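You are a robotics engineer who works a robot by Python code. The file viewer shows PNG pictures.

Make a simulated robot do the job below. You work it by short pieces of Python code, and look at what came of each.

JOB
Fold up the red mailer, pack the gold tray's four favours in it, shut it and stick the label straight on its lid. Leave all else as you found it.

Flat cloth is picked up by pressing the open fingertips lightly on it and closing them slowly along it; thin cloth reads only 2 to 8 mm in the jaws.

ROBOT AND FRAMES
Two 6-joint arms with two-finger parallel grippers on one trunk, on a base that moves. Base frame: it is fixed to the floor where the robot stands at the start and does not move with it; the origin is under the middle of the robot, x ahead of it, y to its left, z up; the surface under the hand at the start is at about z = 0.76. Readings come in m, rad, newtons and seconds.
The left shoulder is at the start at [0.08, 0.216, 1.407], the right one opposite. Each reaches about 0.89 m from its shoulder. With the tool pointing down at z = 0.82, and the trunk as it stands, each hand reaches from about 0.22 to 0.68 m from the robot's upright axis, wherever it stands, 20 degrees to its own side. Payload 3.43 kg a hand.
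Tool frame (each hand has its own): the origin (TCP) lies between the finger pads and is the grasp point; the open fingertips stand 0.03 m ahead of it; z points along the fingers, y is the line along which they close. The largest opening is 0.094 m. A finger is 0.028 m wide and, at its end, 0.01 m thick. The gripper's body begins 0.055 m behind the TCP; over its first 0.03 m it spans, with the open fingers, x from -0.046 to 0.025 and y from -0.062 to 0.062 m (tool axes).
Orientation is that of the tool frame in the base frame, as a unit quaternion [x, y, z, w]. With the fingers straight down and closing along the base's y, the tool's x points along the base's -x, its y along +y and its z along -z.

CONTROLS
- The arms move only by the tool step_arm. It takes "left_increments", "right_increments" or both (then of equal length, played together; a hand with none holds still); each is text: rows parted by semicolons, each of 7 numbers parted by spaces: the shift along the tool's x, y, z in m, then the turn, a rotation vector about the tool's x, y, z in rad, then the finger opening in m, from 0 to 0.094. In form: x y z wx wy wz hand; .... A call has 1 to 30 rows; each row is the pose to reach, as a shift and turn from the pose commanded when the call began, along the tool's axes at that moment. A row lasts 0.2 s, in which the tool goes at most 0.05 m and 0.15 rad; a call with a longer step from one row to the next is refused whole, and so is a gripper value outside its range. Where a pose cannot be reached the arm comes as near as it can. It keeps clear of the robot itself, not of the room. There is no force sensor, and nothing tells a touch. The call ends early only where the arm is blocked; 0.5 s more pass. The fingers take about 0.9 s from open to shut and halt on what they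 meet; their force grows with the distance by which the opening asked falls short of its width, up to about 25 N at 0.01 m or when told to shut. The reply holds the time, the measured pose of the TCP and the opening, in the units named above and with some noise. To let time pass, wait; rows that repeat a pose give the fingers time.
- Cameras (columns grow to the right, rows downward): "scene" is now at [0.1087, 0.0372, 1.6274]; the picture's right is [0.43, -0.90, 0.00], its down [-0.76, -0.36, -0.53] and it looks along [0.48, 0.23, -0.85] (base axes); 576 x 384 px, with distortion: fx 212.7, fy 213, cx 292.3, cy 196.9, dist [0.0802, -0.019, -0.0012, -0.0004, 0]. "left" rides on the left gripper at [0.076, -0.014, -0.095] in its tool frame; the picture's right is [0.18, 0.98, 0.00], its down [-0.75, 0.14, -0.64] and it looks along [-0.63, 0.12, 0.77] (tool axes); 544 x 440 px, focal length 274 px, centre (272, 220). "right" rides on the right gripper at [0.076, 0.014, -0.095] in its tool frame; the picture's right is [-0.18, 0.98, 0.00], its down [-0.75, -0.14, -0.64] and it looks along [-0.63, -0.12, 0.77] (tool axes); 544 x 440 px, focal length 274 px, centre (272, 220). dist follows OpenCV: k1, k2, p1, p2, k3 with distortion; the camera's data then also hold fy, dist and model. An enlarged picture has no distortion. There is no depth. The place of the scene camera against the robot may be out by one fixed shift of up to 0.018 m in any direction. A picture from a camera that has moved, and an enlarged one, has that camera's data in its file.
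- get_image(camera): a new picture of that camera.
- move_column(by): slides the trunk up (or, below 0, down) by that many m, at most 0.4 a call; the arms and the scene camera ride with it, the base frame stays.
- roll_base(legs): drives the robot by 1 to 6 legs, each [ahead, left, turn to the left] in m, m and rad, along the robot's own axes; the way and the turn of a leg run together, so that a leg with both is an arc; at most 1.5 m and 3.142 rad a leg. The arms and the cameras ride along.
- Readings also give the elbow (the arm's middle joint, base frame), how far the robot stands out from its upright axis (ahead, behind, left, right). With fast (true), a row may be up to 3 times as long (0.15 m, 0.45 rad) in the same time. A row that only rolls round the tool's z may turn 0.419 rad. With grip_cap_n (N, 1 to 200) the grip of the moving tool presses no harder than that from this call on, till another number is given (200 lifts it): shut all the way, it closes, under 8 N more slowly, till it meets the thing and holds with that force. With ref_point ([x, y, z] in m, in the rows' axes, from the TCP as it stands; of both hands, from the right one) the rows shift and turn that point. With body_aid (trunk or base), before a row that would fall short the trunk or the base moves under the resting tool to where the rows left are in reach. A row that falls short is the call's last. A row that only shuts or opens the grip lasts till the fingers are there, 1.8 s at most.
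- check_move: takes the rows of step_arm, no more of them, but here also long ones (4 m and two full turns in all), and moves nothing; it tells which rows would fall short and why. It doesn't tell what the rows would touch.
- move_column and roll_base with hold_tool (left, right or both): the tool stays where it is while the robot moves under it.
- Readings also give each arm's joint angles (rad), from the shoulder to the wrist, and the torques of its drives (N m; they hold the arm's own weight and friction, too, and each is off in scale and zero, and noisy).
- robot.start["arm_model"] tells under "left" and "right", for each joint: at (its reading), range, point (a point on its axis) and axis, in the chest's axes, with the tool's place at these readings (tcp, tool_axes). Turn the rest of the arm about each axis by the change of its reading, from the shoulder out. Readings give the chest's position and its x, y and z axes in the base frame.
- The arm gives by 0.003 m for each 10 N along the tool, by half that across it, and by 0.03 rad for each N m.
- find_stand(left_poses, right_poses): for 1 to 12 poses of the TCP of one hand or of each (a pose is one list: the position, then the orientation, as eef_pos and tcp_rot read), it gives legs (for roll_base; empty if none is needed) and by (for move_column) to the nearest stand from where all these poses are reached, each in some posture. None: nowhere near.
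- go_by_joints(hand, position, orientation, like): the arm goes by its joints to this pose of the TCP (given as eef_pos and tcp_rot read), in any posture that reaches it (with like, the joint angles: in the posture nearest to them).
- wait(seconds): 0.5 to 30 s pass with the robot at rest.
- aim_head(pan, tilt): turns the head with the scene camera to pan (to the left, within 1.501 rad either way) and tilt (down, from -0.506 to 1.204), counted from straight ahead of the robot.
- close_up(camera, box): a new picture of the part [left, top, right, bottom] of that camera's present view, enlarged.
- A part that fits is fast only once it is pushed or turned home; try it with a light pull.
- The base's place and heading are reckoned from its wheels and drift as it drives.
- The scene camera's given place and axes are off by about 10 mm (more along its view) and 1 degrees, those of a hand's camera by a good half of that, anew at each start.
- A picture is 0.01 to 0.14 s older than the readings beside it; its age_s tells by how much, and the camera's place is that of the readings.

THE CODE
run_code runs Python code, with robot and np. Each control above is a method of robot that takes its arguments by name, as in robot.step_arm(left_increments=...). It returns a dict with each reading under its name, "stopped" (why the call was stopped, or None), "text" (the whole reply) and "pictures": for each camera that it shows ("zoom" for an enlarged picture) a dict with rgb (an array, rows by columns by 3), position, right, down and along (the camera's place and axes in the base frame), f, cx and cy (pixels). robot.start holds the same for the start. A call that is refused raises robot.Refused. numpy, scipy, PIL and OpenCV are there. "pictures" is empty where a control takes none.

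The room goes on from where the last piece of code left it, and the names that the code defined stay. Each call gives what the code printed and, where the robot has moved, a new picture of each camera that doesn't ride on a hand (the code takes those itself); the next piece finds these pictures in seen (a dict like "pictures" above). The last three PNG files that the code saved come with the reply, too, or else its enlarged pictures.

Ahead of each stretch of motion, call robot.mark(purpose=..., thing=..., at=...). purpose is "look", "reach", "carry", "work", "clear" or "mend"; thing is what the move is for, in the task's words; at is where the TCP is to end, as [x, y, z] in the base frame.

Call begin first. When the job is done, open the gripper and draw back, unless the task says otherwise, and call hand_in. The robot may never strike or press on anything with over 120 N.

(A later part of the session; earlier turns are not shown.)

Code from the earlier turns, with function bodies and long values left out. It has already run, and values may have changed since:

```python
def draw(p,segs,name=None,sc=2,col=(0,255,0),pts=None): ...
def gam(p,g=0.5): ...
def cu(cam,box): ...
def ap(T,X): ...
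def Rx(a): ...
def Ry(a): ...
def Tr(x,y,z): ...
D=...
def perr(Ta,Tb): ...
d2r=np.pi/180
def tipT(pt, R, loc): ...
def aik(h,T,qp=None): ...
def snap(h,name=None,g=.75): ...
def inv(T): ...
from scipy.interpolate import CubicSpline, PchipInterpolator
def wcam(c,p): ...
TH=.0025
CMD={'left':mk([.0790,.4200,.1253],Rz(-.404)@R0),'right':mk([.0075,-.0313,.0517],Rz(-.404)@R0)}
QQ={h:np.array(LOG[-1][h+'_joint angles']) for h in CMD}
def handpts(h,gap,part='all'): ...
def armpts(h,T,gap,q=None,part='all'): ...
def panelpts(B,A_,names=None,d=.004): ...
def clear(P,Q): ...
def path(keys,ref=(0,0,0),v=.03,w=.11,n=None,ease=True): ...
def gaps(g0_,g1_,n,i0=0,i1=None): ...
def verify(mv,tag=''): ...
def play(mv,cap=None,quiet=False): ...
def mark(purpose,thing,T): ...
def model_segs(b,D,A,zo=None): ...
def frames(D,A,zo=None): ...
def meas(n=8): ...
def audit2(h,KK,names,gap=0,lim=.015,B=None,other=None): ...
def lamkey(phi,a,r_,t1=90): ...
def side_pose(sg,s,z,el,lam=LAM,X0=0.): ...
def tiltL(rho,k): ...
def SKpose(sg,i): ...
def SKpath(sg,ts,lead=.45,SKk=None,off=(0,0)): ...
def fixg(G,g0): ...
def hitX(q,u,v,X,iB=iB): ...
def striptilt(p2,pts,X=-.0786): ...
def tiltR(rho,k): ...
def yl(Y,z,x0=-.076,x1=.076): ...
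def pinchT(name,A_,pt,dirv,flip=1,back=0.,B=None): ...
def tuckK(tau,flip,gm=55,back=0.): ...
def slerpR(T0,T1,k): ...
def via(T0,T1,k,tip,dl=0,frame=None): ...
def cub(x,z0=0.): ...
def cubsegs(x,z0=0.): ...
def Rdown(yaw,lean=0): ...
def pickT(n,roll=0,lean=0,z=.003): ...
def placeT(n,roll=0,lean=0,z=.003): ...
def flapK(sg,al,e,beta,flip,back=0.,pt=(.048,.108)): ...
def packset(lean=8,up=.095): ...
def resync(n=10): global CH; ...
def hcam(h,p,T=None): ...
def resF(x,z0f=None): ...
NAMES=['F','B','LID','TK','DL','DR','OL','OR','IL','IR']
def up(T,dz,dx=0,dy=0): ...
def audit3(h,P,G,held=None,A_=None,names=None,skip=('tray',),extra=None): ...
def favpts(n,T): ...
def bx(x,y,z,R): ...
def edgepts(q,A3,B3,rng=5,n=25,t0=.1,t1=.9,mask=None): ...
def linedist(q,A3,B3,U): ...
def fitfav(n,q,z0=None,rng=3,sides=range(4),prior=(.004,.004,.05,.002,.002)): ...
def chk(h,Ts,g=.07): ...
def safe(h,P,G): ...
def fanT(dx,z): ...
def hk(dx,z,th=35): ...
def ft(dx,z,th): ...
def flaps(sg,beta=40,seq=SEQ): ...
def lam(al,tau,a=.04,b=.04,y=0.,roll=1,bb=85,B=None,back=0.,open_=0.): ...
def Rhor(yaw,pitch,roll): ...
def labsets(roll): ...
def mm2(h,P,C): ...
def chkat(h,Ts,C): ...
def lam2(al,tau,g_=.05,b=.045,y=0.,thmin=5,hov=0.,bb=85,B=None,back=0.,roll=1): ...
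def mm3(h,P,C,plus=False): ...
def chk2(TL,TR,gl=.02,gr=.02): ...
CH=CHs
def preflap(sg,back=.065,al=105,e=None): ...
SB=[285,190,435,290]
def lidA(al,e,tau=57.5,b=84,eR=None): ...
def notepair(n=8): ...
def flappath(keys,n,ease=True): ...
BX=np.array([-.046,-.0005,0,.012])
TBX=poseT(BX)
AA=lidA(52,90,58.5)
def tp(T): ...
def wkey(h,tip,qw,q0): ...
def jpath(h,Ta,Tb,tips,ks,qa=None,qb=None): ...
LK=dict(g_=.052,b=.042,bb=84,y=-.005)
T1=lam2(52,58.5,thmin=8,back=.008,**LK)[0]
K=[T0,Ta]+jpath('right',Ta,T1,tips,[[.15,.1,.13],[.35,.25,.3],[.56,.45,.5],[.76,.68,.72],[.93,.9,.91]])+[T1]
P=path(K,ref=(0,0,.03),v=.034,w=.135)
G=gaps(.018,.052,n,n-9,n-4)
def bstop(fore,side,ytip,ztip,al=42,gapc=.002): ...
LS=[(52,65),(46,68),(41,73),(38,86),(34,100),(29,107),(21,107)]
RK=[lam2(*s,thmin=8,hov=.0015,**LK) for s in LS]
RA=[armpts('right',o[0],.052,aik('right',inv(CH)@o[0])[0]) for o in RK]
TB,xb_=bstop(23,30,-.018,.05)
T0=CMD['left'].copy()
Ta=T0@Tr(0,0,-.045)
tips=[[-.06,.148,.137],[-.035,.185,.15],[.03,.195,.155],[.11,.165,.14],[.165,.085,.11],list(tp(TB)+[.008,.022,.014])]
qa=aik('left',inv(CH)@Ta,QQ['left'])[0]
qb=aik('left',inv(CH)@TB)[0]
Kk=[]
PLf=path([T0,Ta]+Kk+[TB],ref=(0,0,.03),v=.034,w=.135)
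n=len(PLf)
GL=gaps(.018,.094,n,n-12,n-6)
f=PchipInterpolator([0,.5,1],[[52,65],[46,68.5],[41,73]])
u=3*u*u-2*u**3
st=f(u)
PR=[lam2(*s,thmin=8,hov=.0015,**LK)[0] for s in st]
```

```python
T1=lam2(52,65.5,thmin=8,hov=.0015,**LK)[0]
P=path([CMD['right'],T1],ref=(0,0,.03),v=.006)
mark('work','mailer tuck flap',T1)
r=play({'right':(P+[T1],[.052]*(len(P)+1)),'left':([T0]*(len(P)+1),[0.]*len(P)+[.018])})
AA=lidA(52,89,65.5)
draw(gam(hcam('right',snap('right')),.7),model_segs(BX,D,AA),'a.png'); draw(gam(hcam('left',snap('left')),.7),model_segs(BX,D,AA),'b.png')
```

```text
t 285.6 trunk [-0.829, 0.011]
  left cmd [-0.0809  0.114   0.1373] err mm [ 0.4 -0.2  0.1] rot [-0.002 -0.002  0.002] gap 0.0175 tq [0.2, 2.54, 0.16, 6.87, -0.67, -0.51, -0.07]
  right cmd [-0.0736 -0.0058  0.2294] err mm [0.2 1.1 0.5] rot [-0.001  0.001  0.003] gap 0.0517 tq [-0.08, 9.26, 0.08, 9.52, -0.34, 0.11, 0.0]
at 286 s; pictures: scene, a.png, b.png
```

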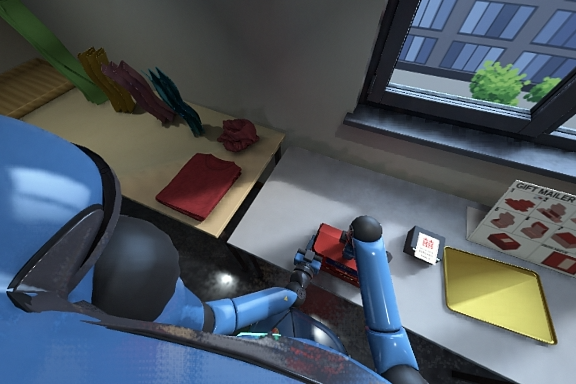

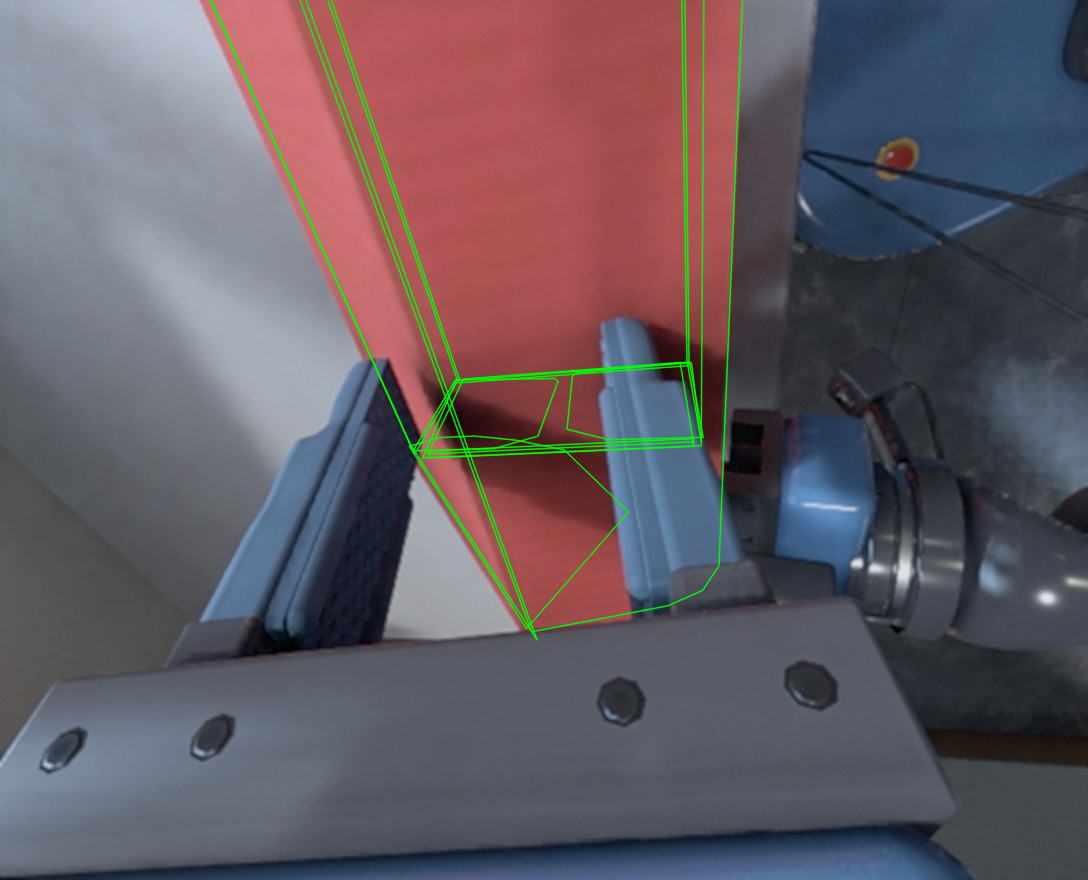

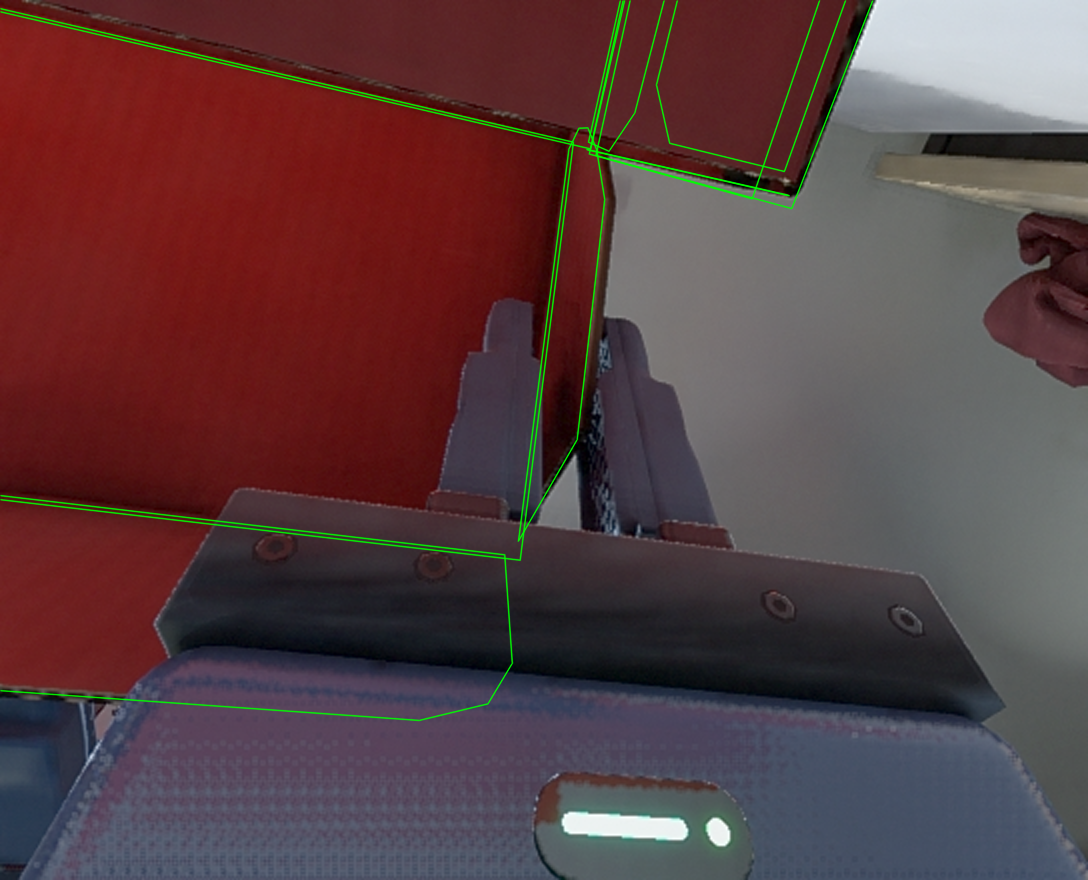

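```python
tips=[[-.06,.15,.137],[-.037,.195,.15],[.03,.207,.155],[.11,.17,.14],[.165,.085,.11],list(tp(TB)+[.008,.022,.014])]
Kk=[]
for t,k,j5 in zip(tips,[.12,.3,.5,.7,.88,.97],[-.85,-1.0,-1.1,-1.0,-.8,-.68]):
    qw=qa[4:]+(qb[4:]-qa[4:])*k; qw[1]=j5; Kk.append(wkey('left',ap(TBX,t),qw,qa+(qb-qa)*k)[0])
PLf=path([T0,Ta@Tr(0,.001,0)]+Kk+[TB],ref=(0,0,.03),v=.034,w=.132); n=len(PLf); GL=gaps(.024,.094,n,n-12,n-6)
f=PchipInterpolator([0,.5,1],[[52,65.5],[46,68.5],[41,73]]); u=np.clip((np.arange(1,n+1)-5)/(n-13),0,1); u=3*u*u-2*u**3; st=f(u)
PR=[lam2(*s,thmin=8,hov=.0015,**LK)[0] for s in st]
mv={'left':(PLf,GL),'right':(PR,[.052]*n)}; verify(mv); t=chk2(PLf,PR,.05,.052); print(t)
if 'every row' in t:
    mark('reach','mailer back wall, to steady it',TB); r=play(mv,cap=200)
    AA=lidA(41,89,73); notepair()
    draw(gam(hcam('right',snap('right')),.7),model_segs(BX,D,AA),'a.png'); draw(gam(hcam('left',snap('left')),.7),model_segs(BX,D,AA),'b.png')
    p=cu('scene',SB); draw(gam(wcam('scene',p),.8),model_segs(BX,D,AA),'c.png')
```

```text
left rows 25 step [0.0284 0.143 ] margin 0.53 j2 row24 dq 0.32 zmin 0.0436
 right rows 25 step [0.0048 0.0297] margin 0.26 j4 row0 dq 0.04 zmin 0.1601
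 arm-arm 0.049 row 24
every row is in reach
t 291.1 trunk [-0.829, 0.011]
  left cmd [ 0.1093 -0.0016  0.0962] err mm [ 0.8  2.3 -0.5] rot [-0.004 -0.002  0.001] gap 0.094 tq [0.03, 16.35, 0.1, 6.32, 0.45, 0.23, 0.04]
  right cmd [-0.0944 -0.0061  0.1979] err mm [ 0.2 -0.6 -0.5] rot [ 0.004  0.001 -0.003] gap 0.0521 tq [0.48, 7.08, 0.33, 9.46, -0.32, 0.24, -0.01]
left offs [ 0.0019  0.0033 -0.0012 -0.0025 -0.0018 -0.0011]
right offs [ 0.001  -0.0009  0.0006  0.0046  0.0015 -0.0003]
at 291 s; pictures: scene, a.png, b.png, c.png
```

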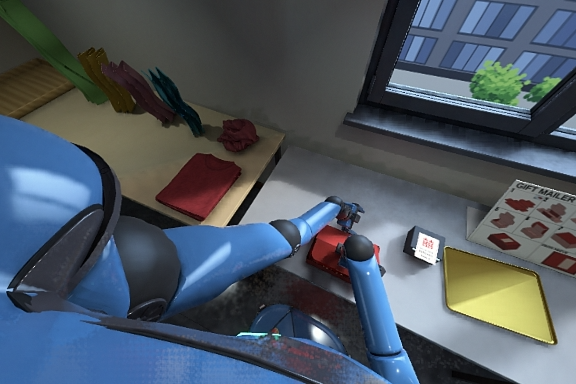

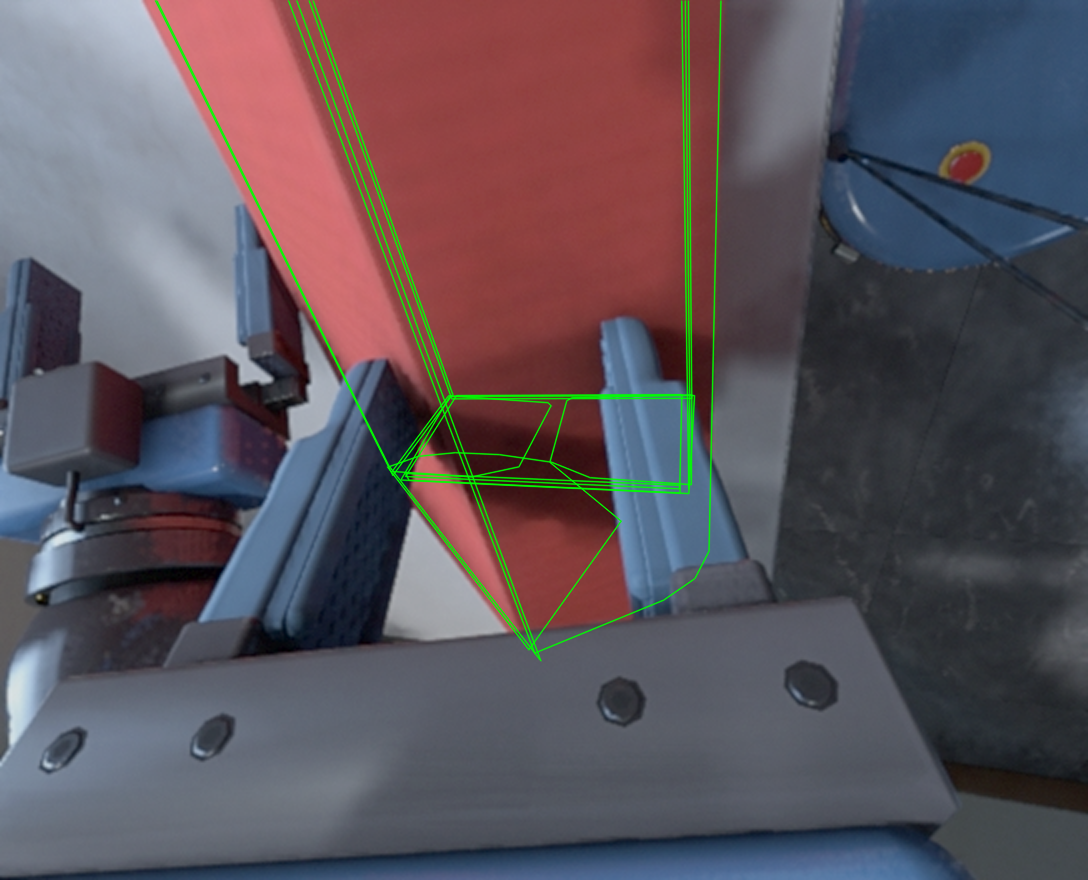

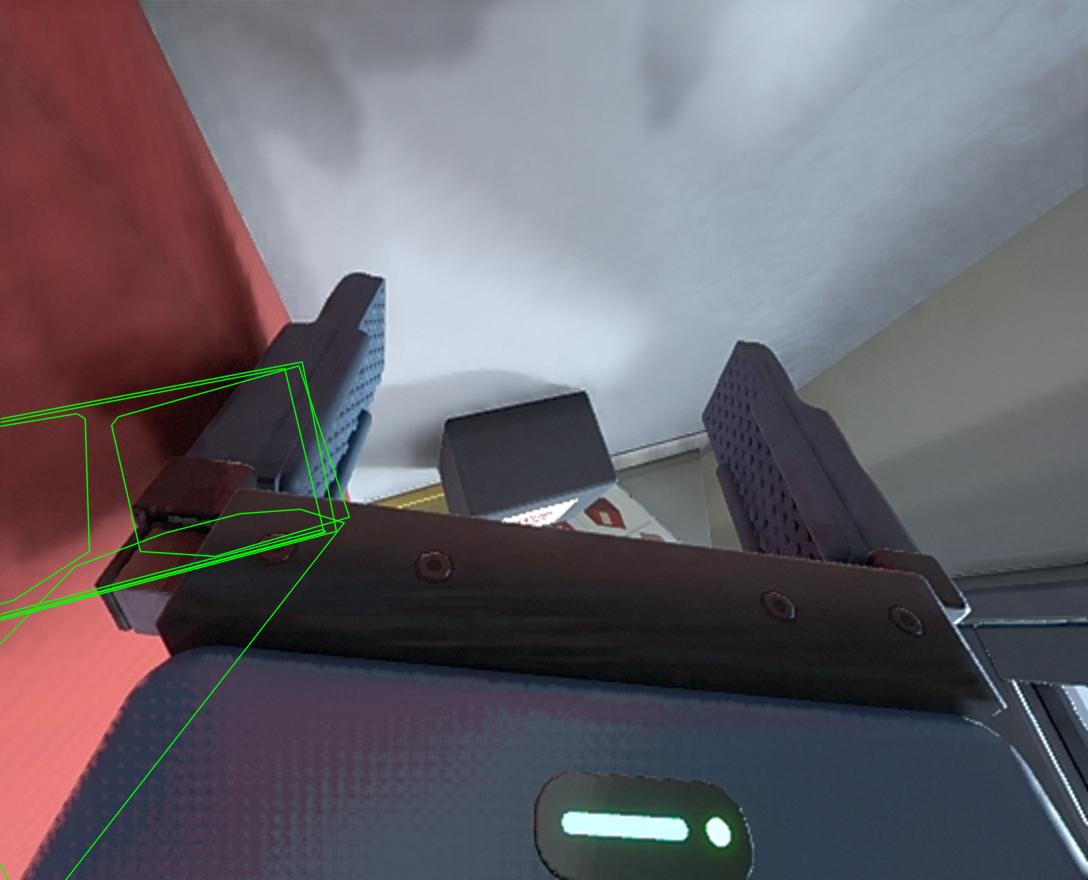

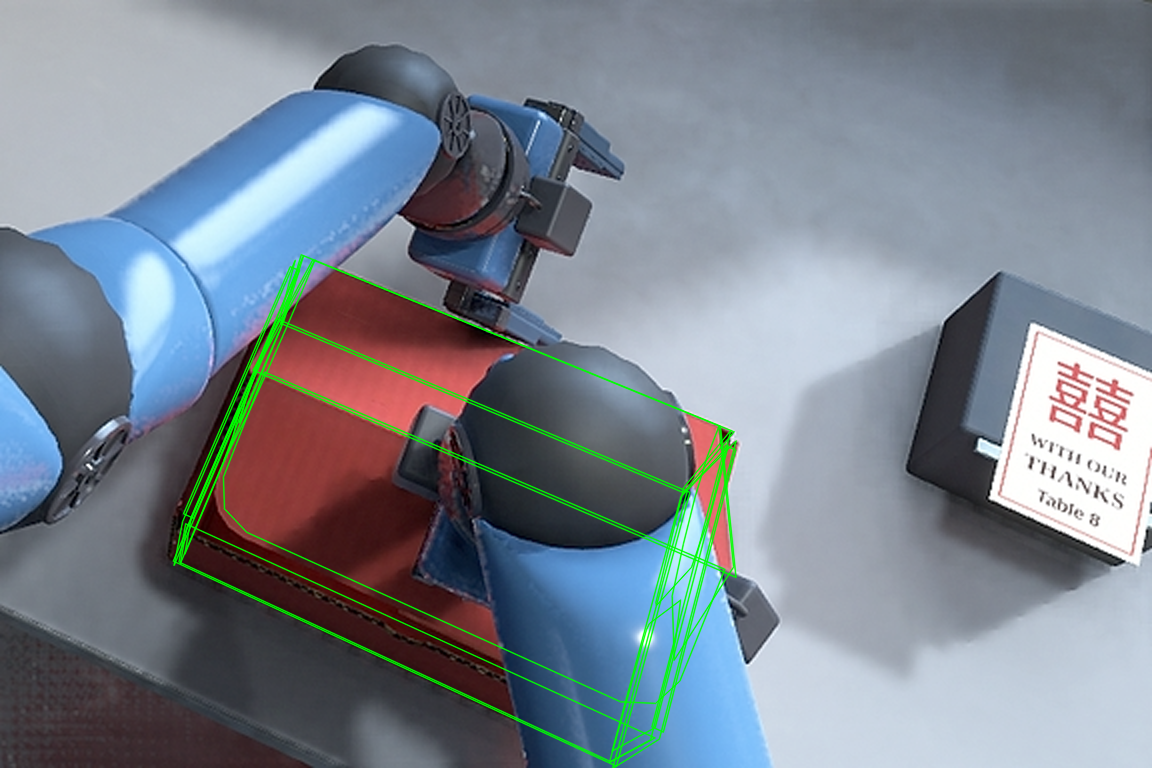

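```python
def lampath(keys,n):
    keys=np.array(keys,float); s=np.r_[0,np.cumsum(np.hypot(np.diff(keys[:,0])*3,np.diff(keys[:,1])))]; f=PchipInterpolator(s,keys); u=np.arange(1,n+1)/n; u=.7*u+.3*(3*u*u-2*u**3); st=f(u*s[-1])
    return [lam2(*s_,thmin=8,hov=.0015,**LK)[0] for s_ in st],st
PR,st=lampath([(41,73),(38.5,86),(35,99),(30.5,106.5)],9)
verify({'right':(PR,[.052]*9)})
for s in st: F=frames(D,lidA(s[0],89,s[1])); print(s.round(1),ap(F['TK'],[D['tk'],0,-TH]).round(4))
print('wall',ap(frames(D,AA)['F'],[D['h'],0,0]))
mark('work','mailer tuck flap',PR[-1]); r=play({'right':(PR,[.052]*9)})
AA=lidA(30.5,89,106.5)
draw(gam(hcam('right',snap('right')),.6),model_segs(BX,D,AA),'a.png'); draw(gam(cu('right',[240,0,440,162]),.55),[],'b.png')
p=cu('scene',SB); draw(gam(wcam('scene',p),.7),model_segs(BX,D,AA),'c.png')
```

```text
right rows 9 step [0.0052 0.0401] margin 0.49 j4 row0 dq 0.05 zmin 0.1152
 arm-arm 0.052 row 0
[40.4 76.7] [-0.0927  0.      0.1388]
[39.5 81.1] [-0.09    0.      0.1317]
[38.6 85.7] [-0.0866  0.      0.1242]
[37.4 90.7] [-0.0825  0.      0.1165]
[36.2 95.5] [-0.078   0.      0.1092]
[34.8 99.5] [-0.0741  0.      0.1027]
[ 33.3 102.5] [-0.071   0.      0.0968]
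[ 31.8 104.9] [-0.0684  0.      0.0916]
[ 30.5 106.5] [-0.0666  0.      0.0874]
wall [-0.083   0.      0.0797]
t 293.1 trunk [-0.829, 0.011]
  left cmd [ 0.1093 -0.0016  0.0962] err mm [0.1 2.9 0.1] rot [-0.002 -0.002 -0.002] gap 0.0936 tq [0.06, 15.91, -0.25, 5.6, 0.27, 0.15, -0.01]
  right cmd [-0.0943 -0.0061  0.158 ] err mm [-0.8  0.5  1.7] rot [ 0.001  0.002 -0.003] gap 0.0523 tq [0.37, 5.81, 0.48, 9.82, -0.61, 0.46, 0.01]
at 293 s; pictures: scene, a.png, b.png, c.png
```

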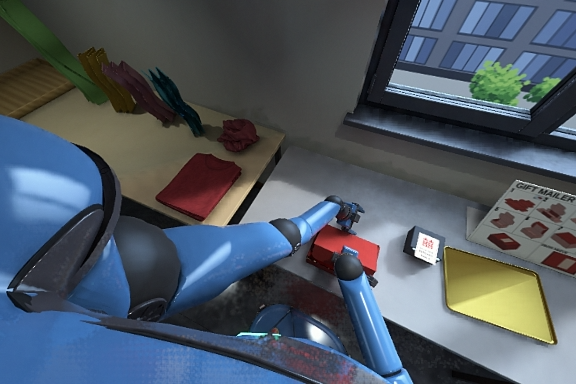

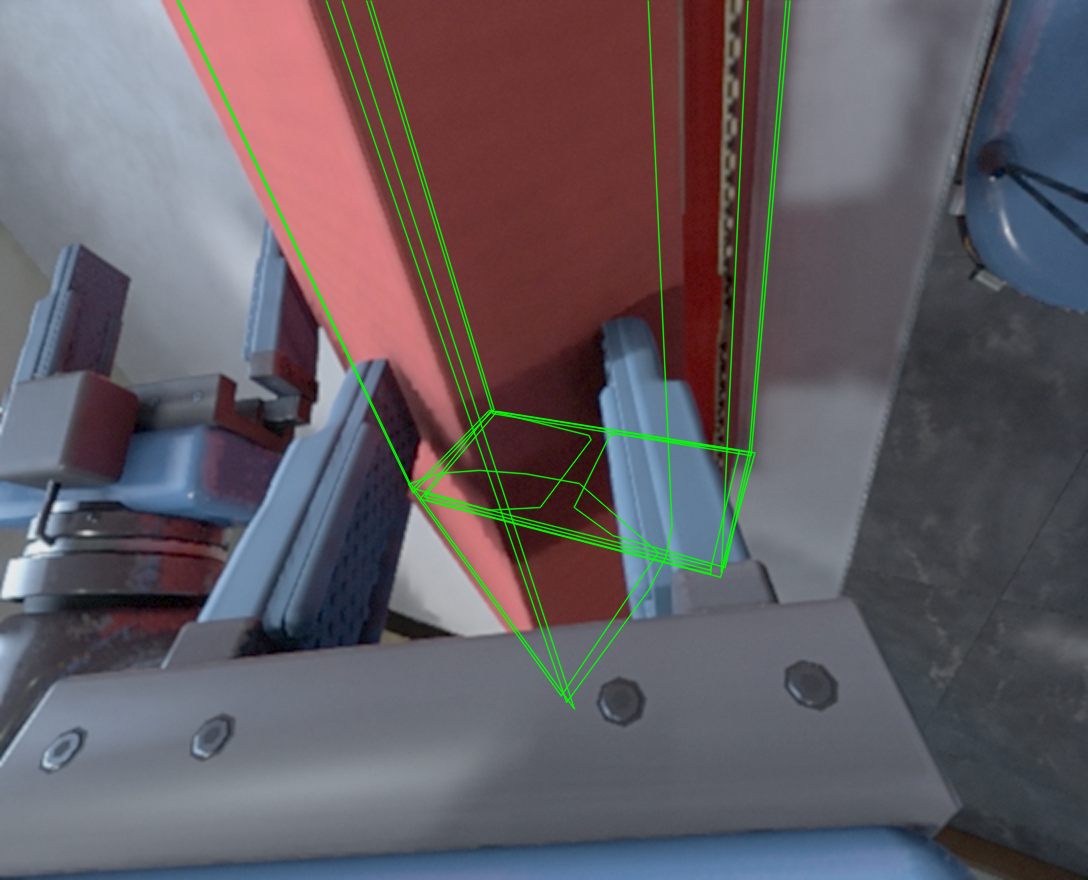

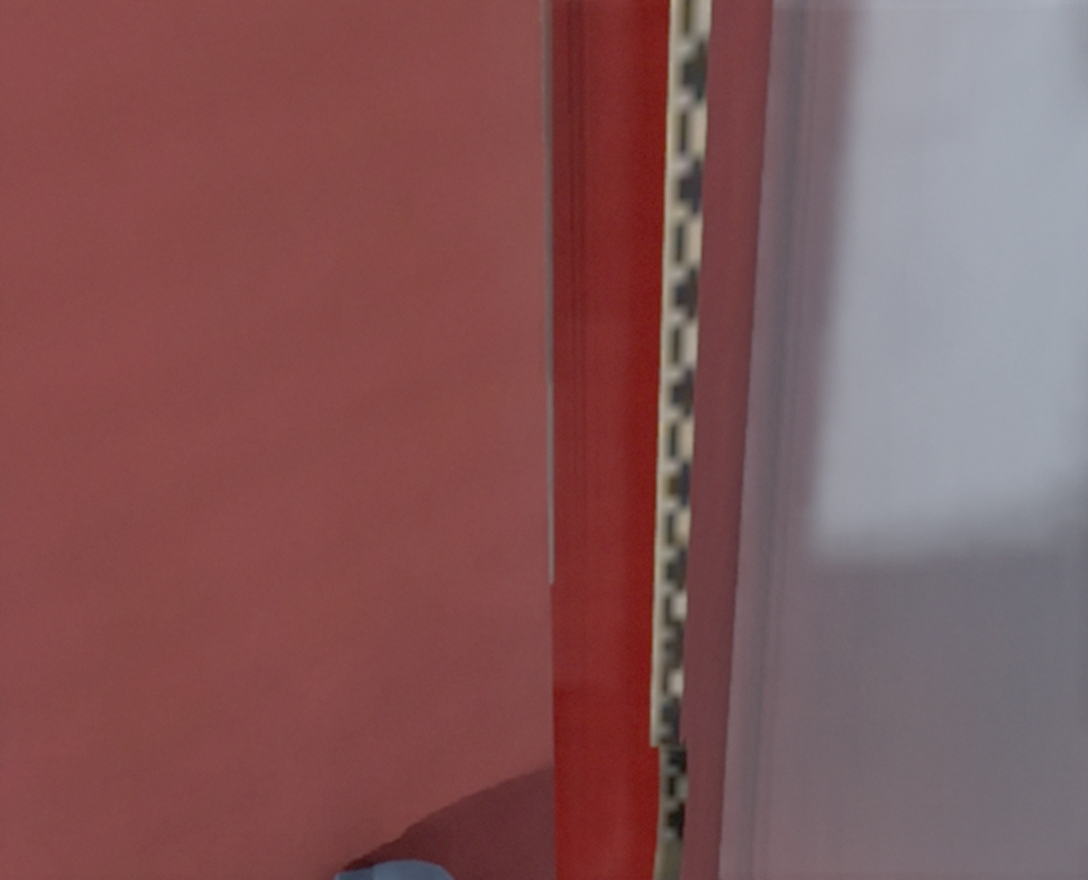

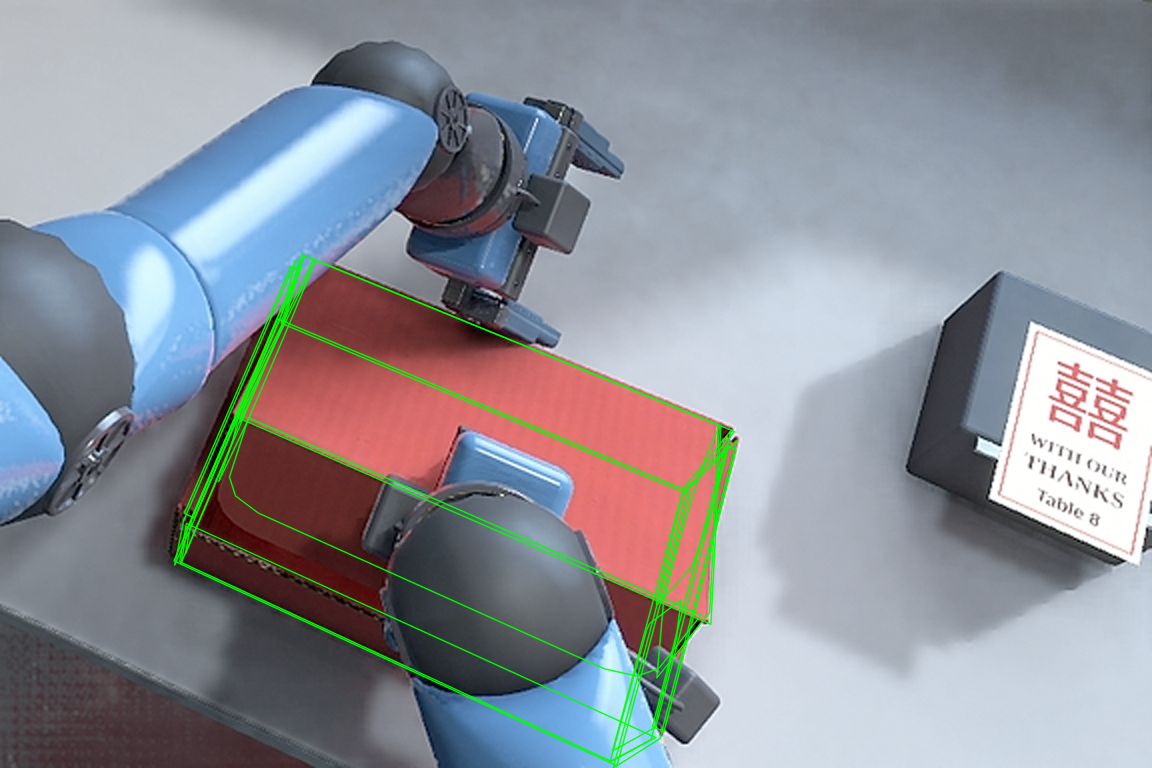

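```python
PR,st=lampath([(30.5,106.5),(26,107.5),(21.5,107.5)],4)
def lidpress(al,th,g_,a=.04,y=-.005,bb=84):
    F=frames(D,lidA(al,89,90,bb)); PA=ap(F['LID'],[D['ld']-a,0,-TH]); t=th*d2r; v=np.array([np.cos(t),0,np.sin(t)]); zz=np.array([np.sin(t),0,-np.cos(t)]); yy=-v; R=np.stack([np.cross(yy,zz),yy,zz],1)
    m=PA-v*g_/2; m[1]=y; return TBX@tipT(m,R,[0,0,.03])
o=lam2(21.5,107.5,thmin=8,hov=.0015,**LK); print(o[2:],tp(o[0]))
ks=[(19.5,29,.052),(17.5,22,.056),(15,16,.061),(12,11,.066),(9,7,.070),(6,4,.070),(3.5,2.5,.070),(1.5,2,.070),(0,2,.070)]
P2=[lidpress(*k,a=o[3]-.001) for k in ks]; G2=[k[2] for k in ks]
P=PR+P2; G=[.052]*len(PR)+G2; verify({'right':(P,G)})
audit2('right',[(T,lidA(a_,89,90)) for T,a_ in zip(P,[s[0] for s in st]+[k[0] for k in ks])],['F'],G,lim=.03)
print(safe('right',P,G))
```

```text
(np.float64(34.60000000000201), np.float64(0.04044024305768652)) [-0.041  -0.005   0.1106]
 right rows 13 step [0.0069 0.1222] margin 0.52 j4 row10 dq 0.11 zmin 0.0778
 arm-arm 0.052 row 11
0 m0.81 [-0.036 -0.005  0.126] body {} fing {} z0.110 
1 m0.85 [-0.038 -0.005  0.121] body {} fing {'F': 0.027} z0.103 
2 m0.87 [-0.04  -0.005  0.115] body {} fing {'F': 0.021} z0.096 
3 m0.89 [-0.041 -0.005  0.111] body {} fing {'F': 0.017} z0.090 
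4 m0.88 [-0.045 -0.005  0.108] body {} fing {'F': 0.013} z0.090 
5 m0.77 [-0.05  -0.005  0.106] body {} fing {'F': 0.012} z0.092 
6 m0.68 [-0.055 -0.005  0.103] body {} fing {'F': 0.014} z0.092 
7 m0.61 [-0.059 -0.005  0.099] body {} fing {'F': 0.015} z0.091 
8 m0.56 [-0.063 -0.005  0.095] body {} fing {'F': 0.017} z0.090 
9 m0.53 [-0.064 -0.005  0.091] body {} fing {'F': 0.017} z0.087 
10 m0.52 [-0.064 -0.005  0.086] body {} fing {'F': 0.016} z0.084 
11 m0.53 [-0.065 -0.005  0.082] body {} fing {'F': 0.016} z0.081 
12 m0.54 [-0.065 -0.005  0.079] body {} fing {'F': 0.016} z0.078 
True
at 293 s; pictures: scene
```

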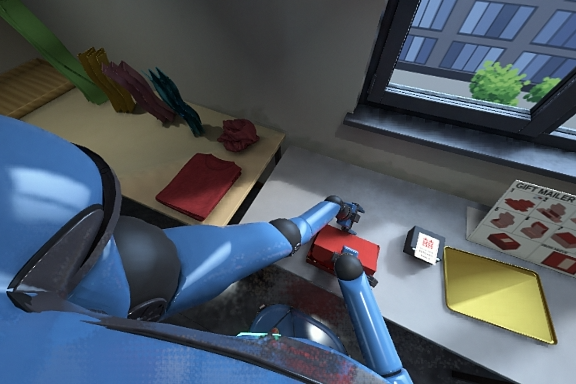

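```python
mark('work','mailer lid',P[-1]); r=play({'right':(P[:8],G[:8])})
AA=lidA(12,89,83)
draw(gam(hcam('right',snap('right')),.6),model_segs(BX,D,AA),'a.png')
p=cu('scene',SB); draw(gam(wcam('scene',p),.7),[],'c.png')
```

```text
t 295.0 trunk [-0.829, 0.011]
  left cmd [ 0.1093 -0.0016  0.0962] err mm [ 0.   1.5 -0.4] rot [-0.002  0.001 -0.002] gap 0.0941 tq [0.21, 16.24, 0.17, 7.0, 0.53, 0.45, -0.07]
  right cmd [-0.111  -0.0063  0.1286] err mm [1.3 1.6 0.1] rot [ 0.004 -0.009  0.   ] gap 0.0662 tq [-0.87, 5.49, 0.35, 8.95, 0.54, -0.25, -0.07]
at 295 s; pictures: scene, a.png, c.png
```

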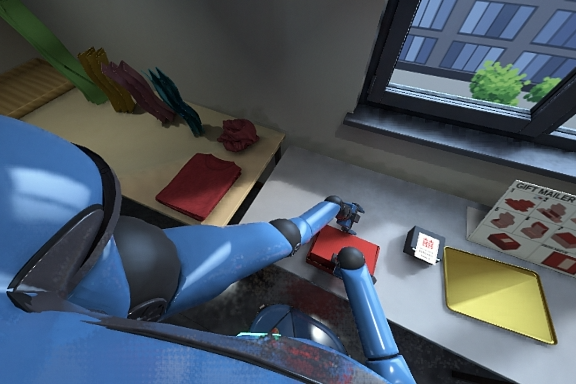

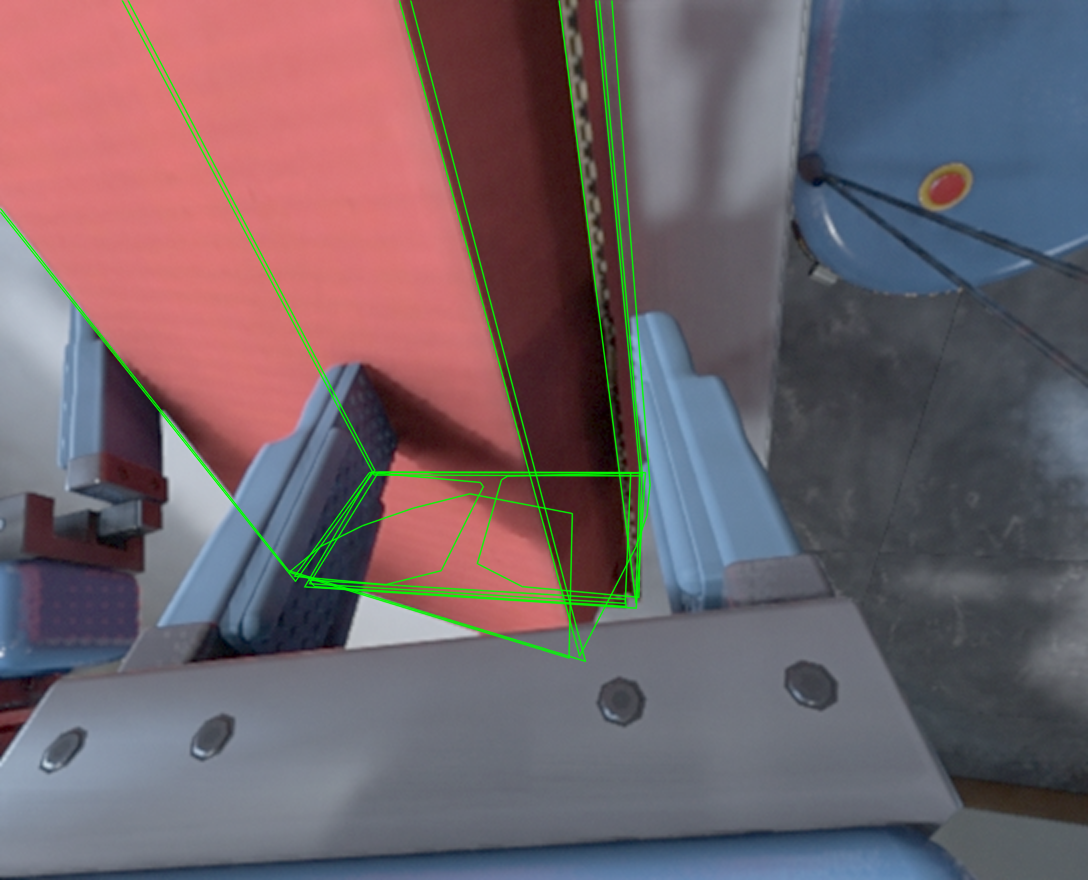

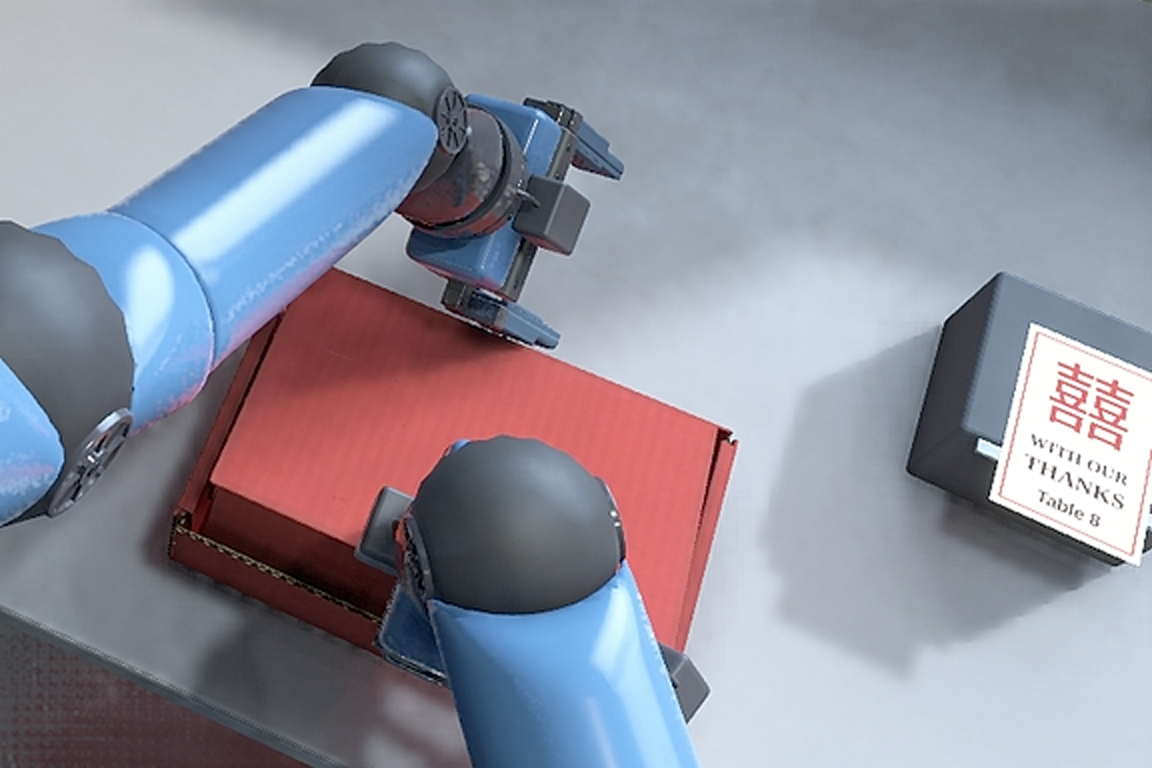

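```python
r=play({'right':(P[8:],G[8:])}); print(perr(CMD['right'],meas(10)['right']))
AA=lidA(0,89,84)
draw(gam(hcam('right',snap('right')),.6),model_segs(BX,D,AA),'a.png')
p=cu('scene',SB); draw(gam(wcam('scene',p),.7),[],'c.png')
draw(gam(cu('right',[170,200,350,346]),.6),[],'b.png')
```

```text
t 296.3 trunk [-0.829, 0.011]
  left cmd [ 0.1093 -0.0016  0.0962] err mm [-0.4  1.5  0. ] rot [-0.002 -0.002 -0.002] gap 0.0941 tq [0.06, 16.65, 0.08, 6.6, 0.47, 0.33, -0.06]
  right cmd [-0.1118 -0.0063  0.1093] err mm [2.1 0.3 0.4] rot [ 0.002 -0.009  0.001] gap 0.0701 tq [-0.08, 7.19, 0.45, 9.1, -0.1, 0.06, 0.03]
[ 0.0006  0.0007 -0.0004 -0.0014 -0.0053  0.0016]
at 296 s; pictures: scene, a.png, c.png, b.png
```

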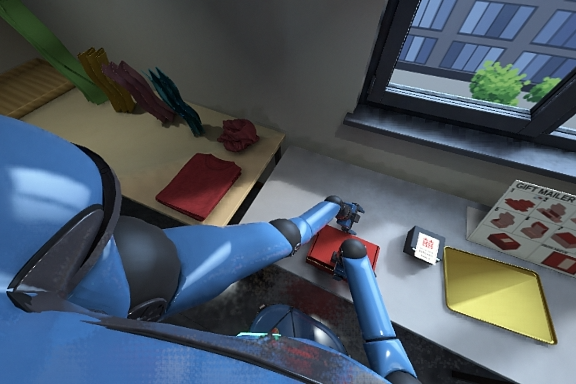

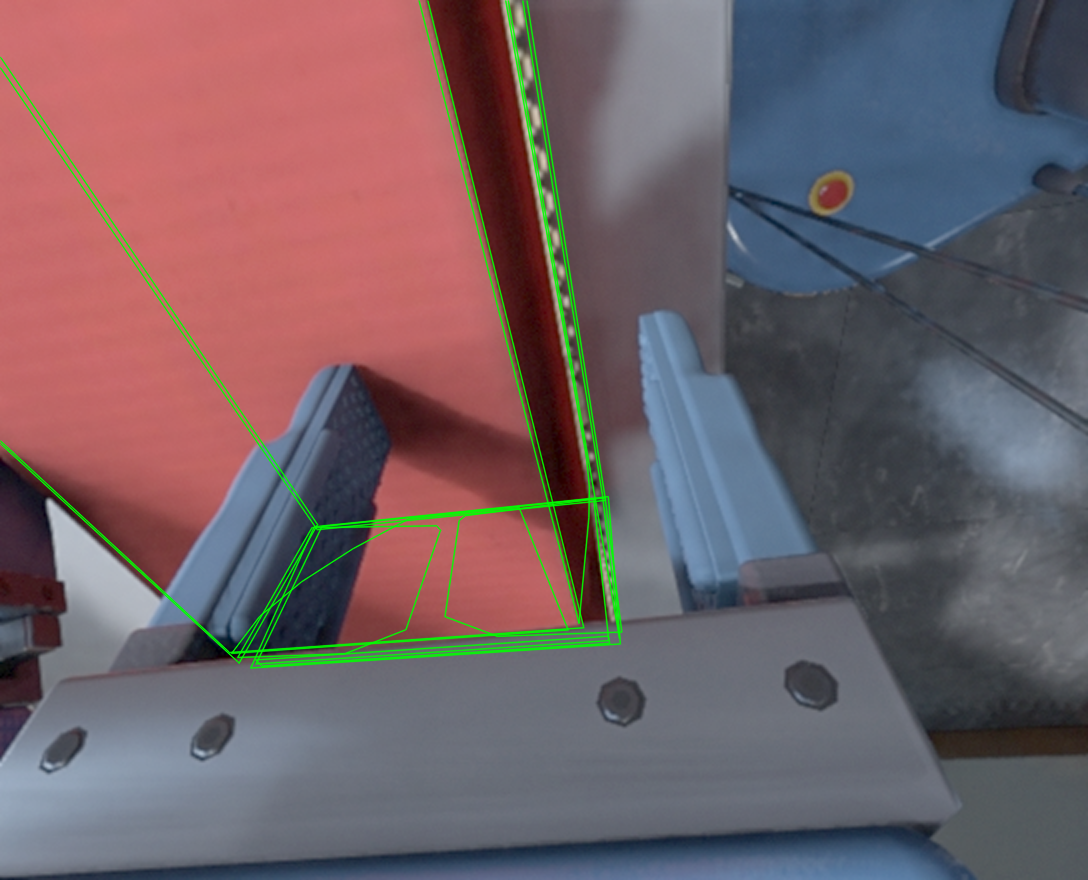

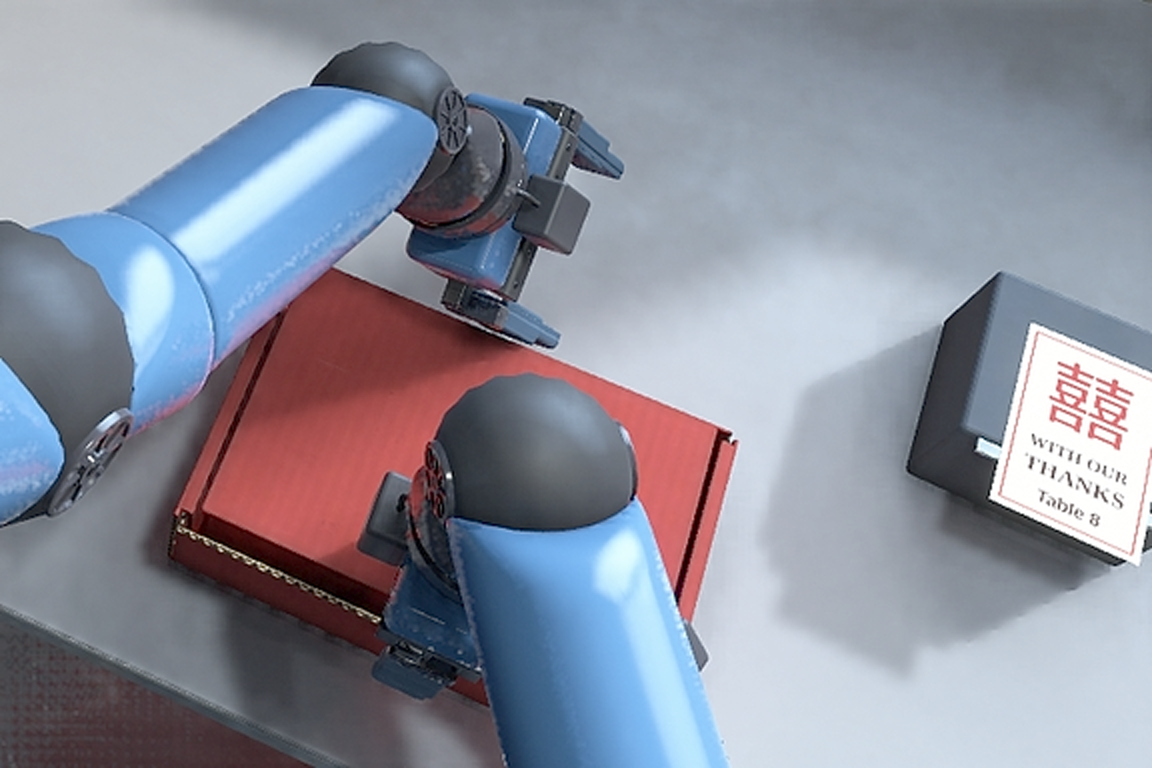

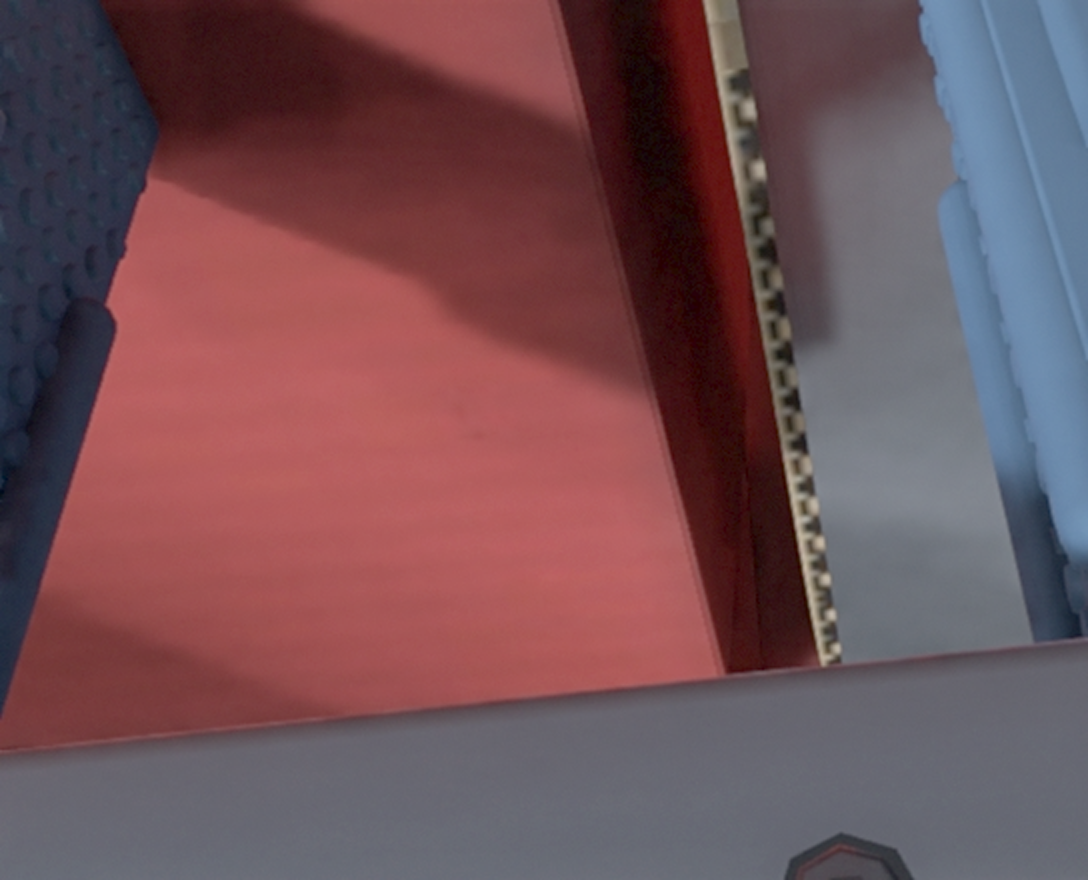

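```python
T0=CMD['right'].copy(); P=path([T0,up(T0,.006),up(T0,.03)],v=.008); G=[.07]*len(P)
mark('clear','mailer lid',P[-1]); r=play({'right':(P,G)})
draw(gam(hcam('right',snap('right')),.6),model_segs(BX,D,AA),'a.png')
p=cu('scene',SB); draw(gam(wcam('scene',p),.7),[],'c.png')
draw(gam(hcam('left',snap('left')),.7),model_segs(BX,D,AA),'b.png')
```

```text
t 297.8 trunk [-0.829, 0.011]
  left cmd [ 0.1093 -0.0016  0.0962] err mm [-0.2  1.4 -0.1] rot [-0.002 -0.002 -0.002] gap 0.0941 tq [0.27, 16.75, 0.27, 6.46, 0.4, 0.35, -0.03]
  right cmd [-0.1118 -0.0063  0.1393] err mm [ 0.  -0.1 -1.6] rot [ 0.002 -0.004  0.001] gap 0.0701 tq [0.26, 7.73, 0.18, 9.65, -0.01, 0.0, -0.02]
at 298 s; pictures: scene, a.png, c.png, b.png
```

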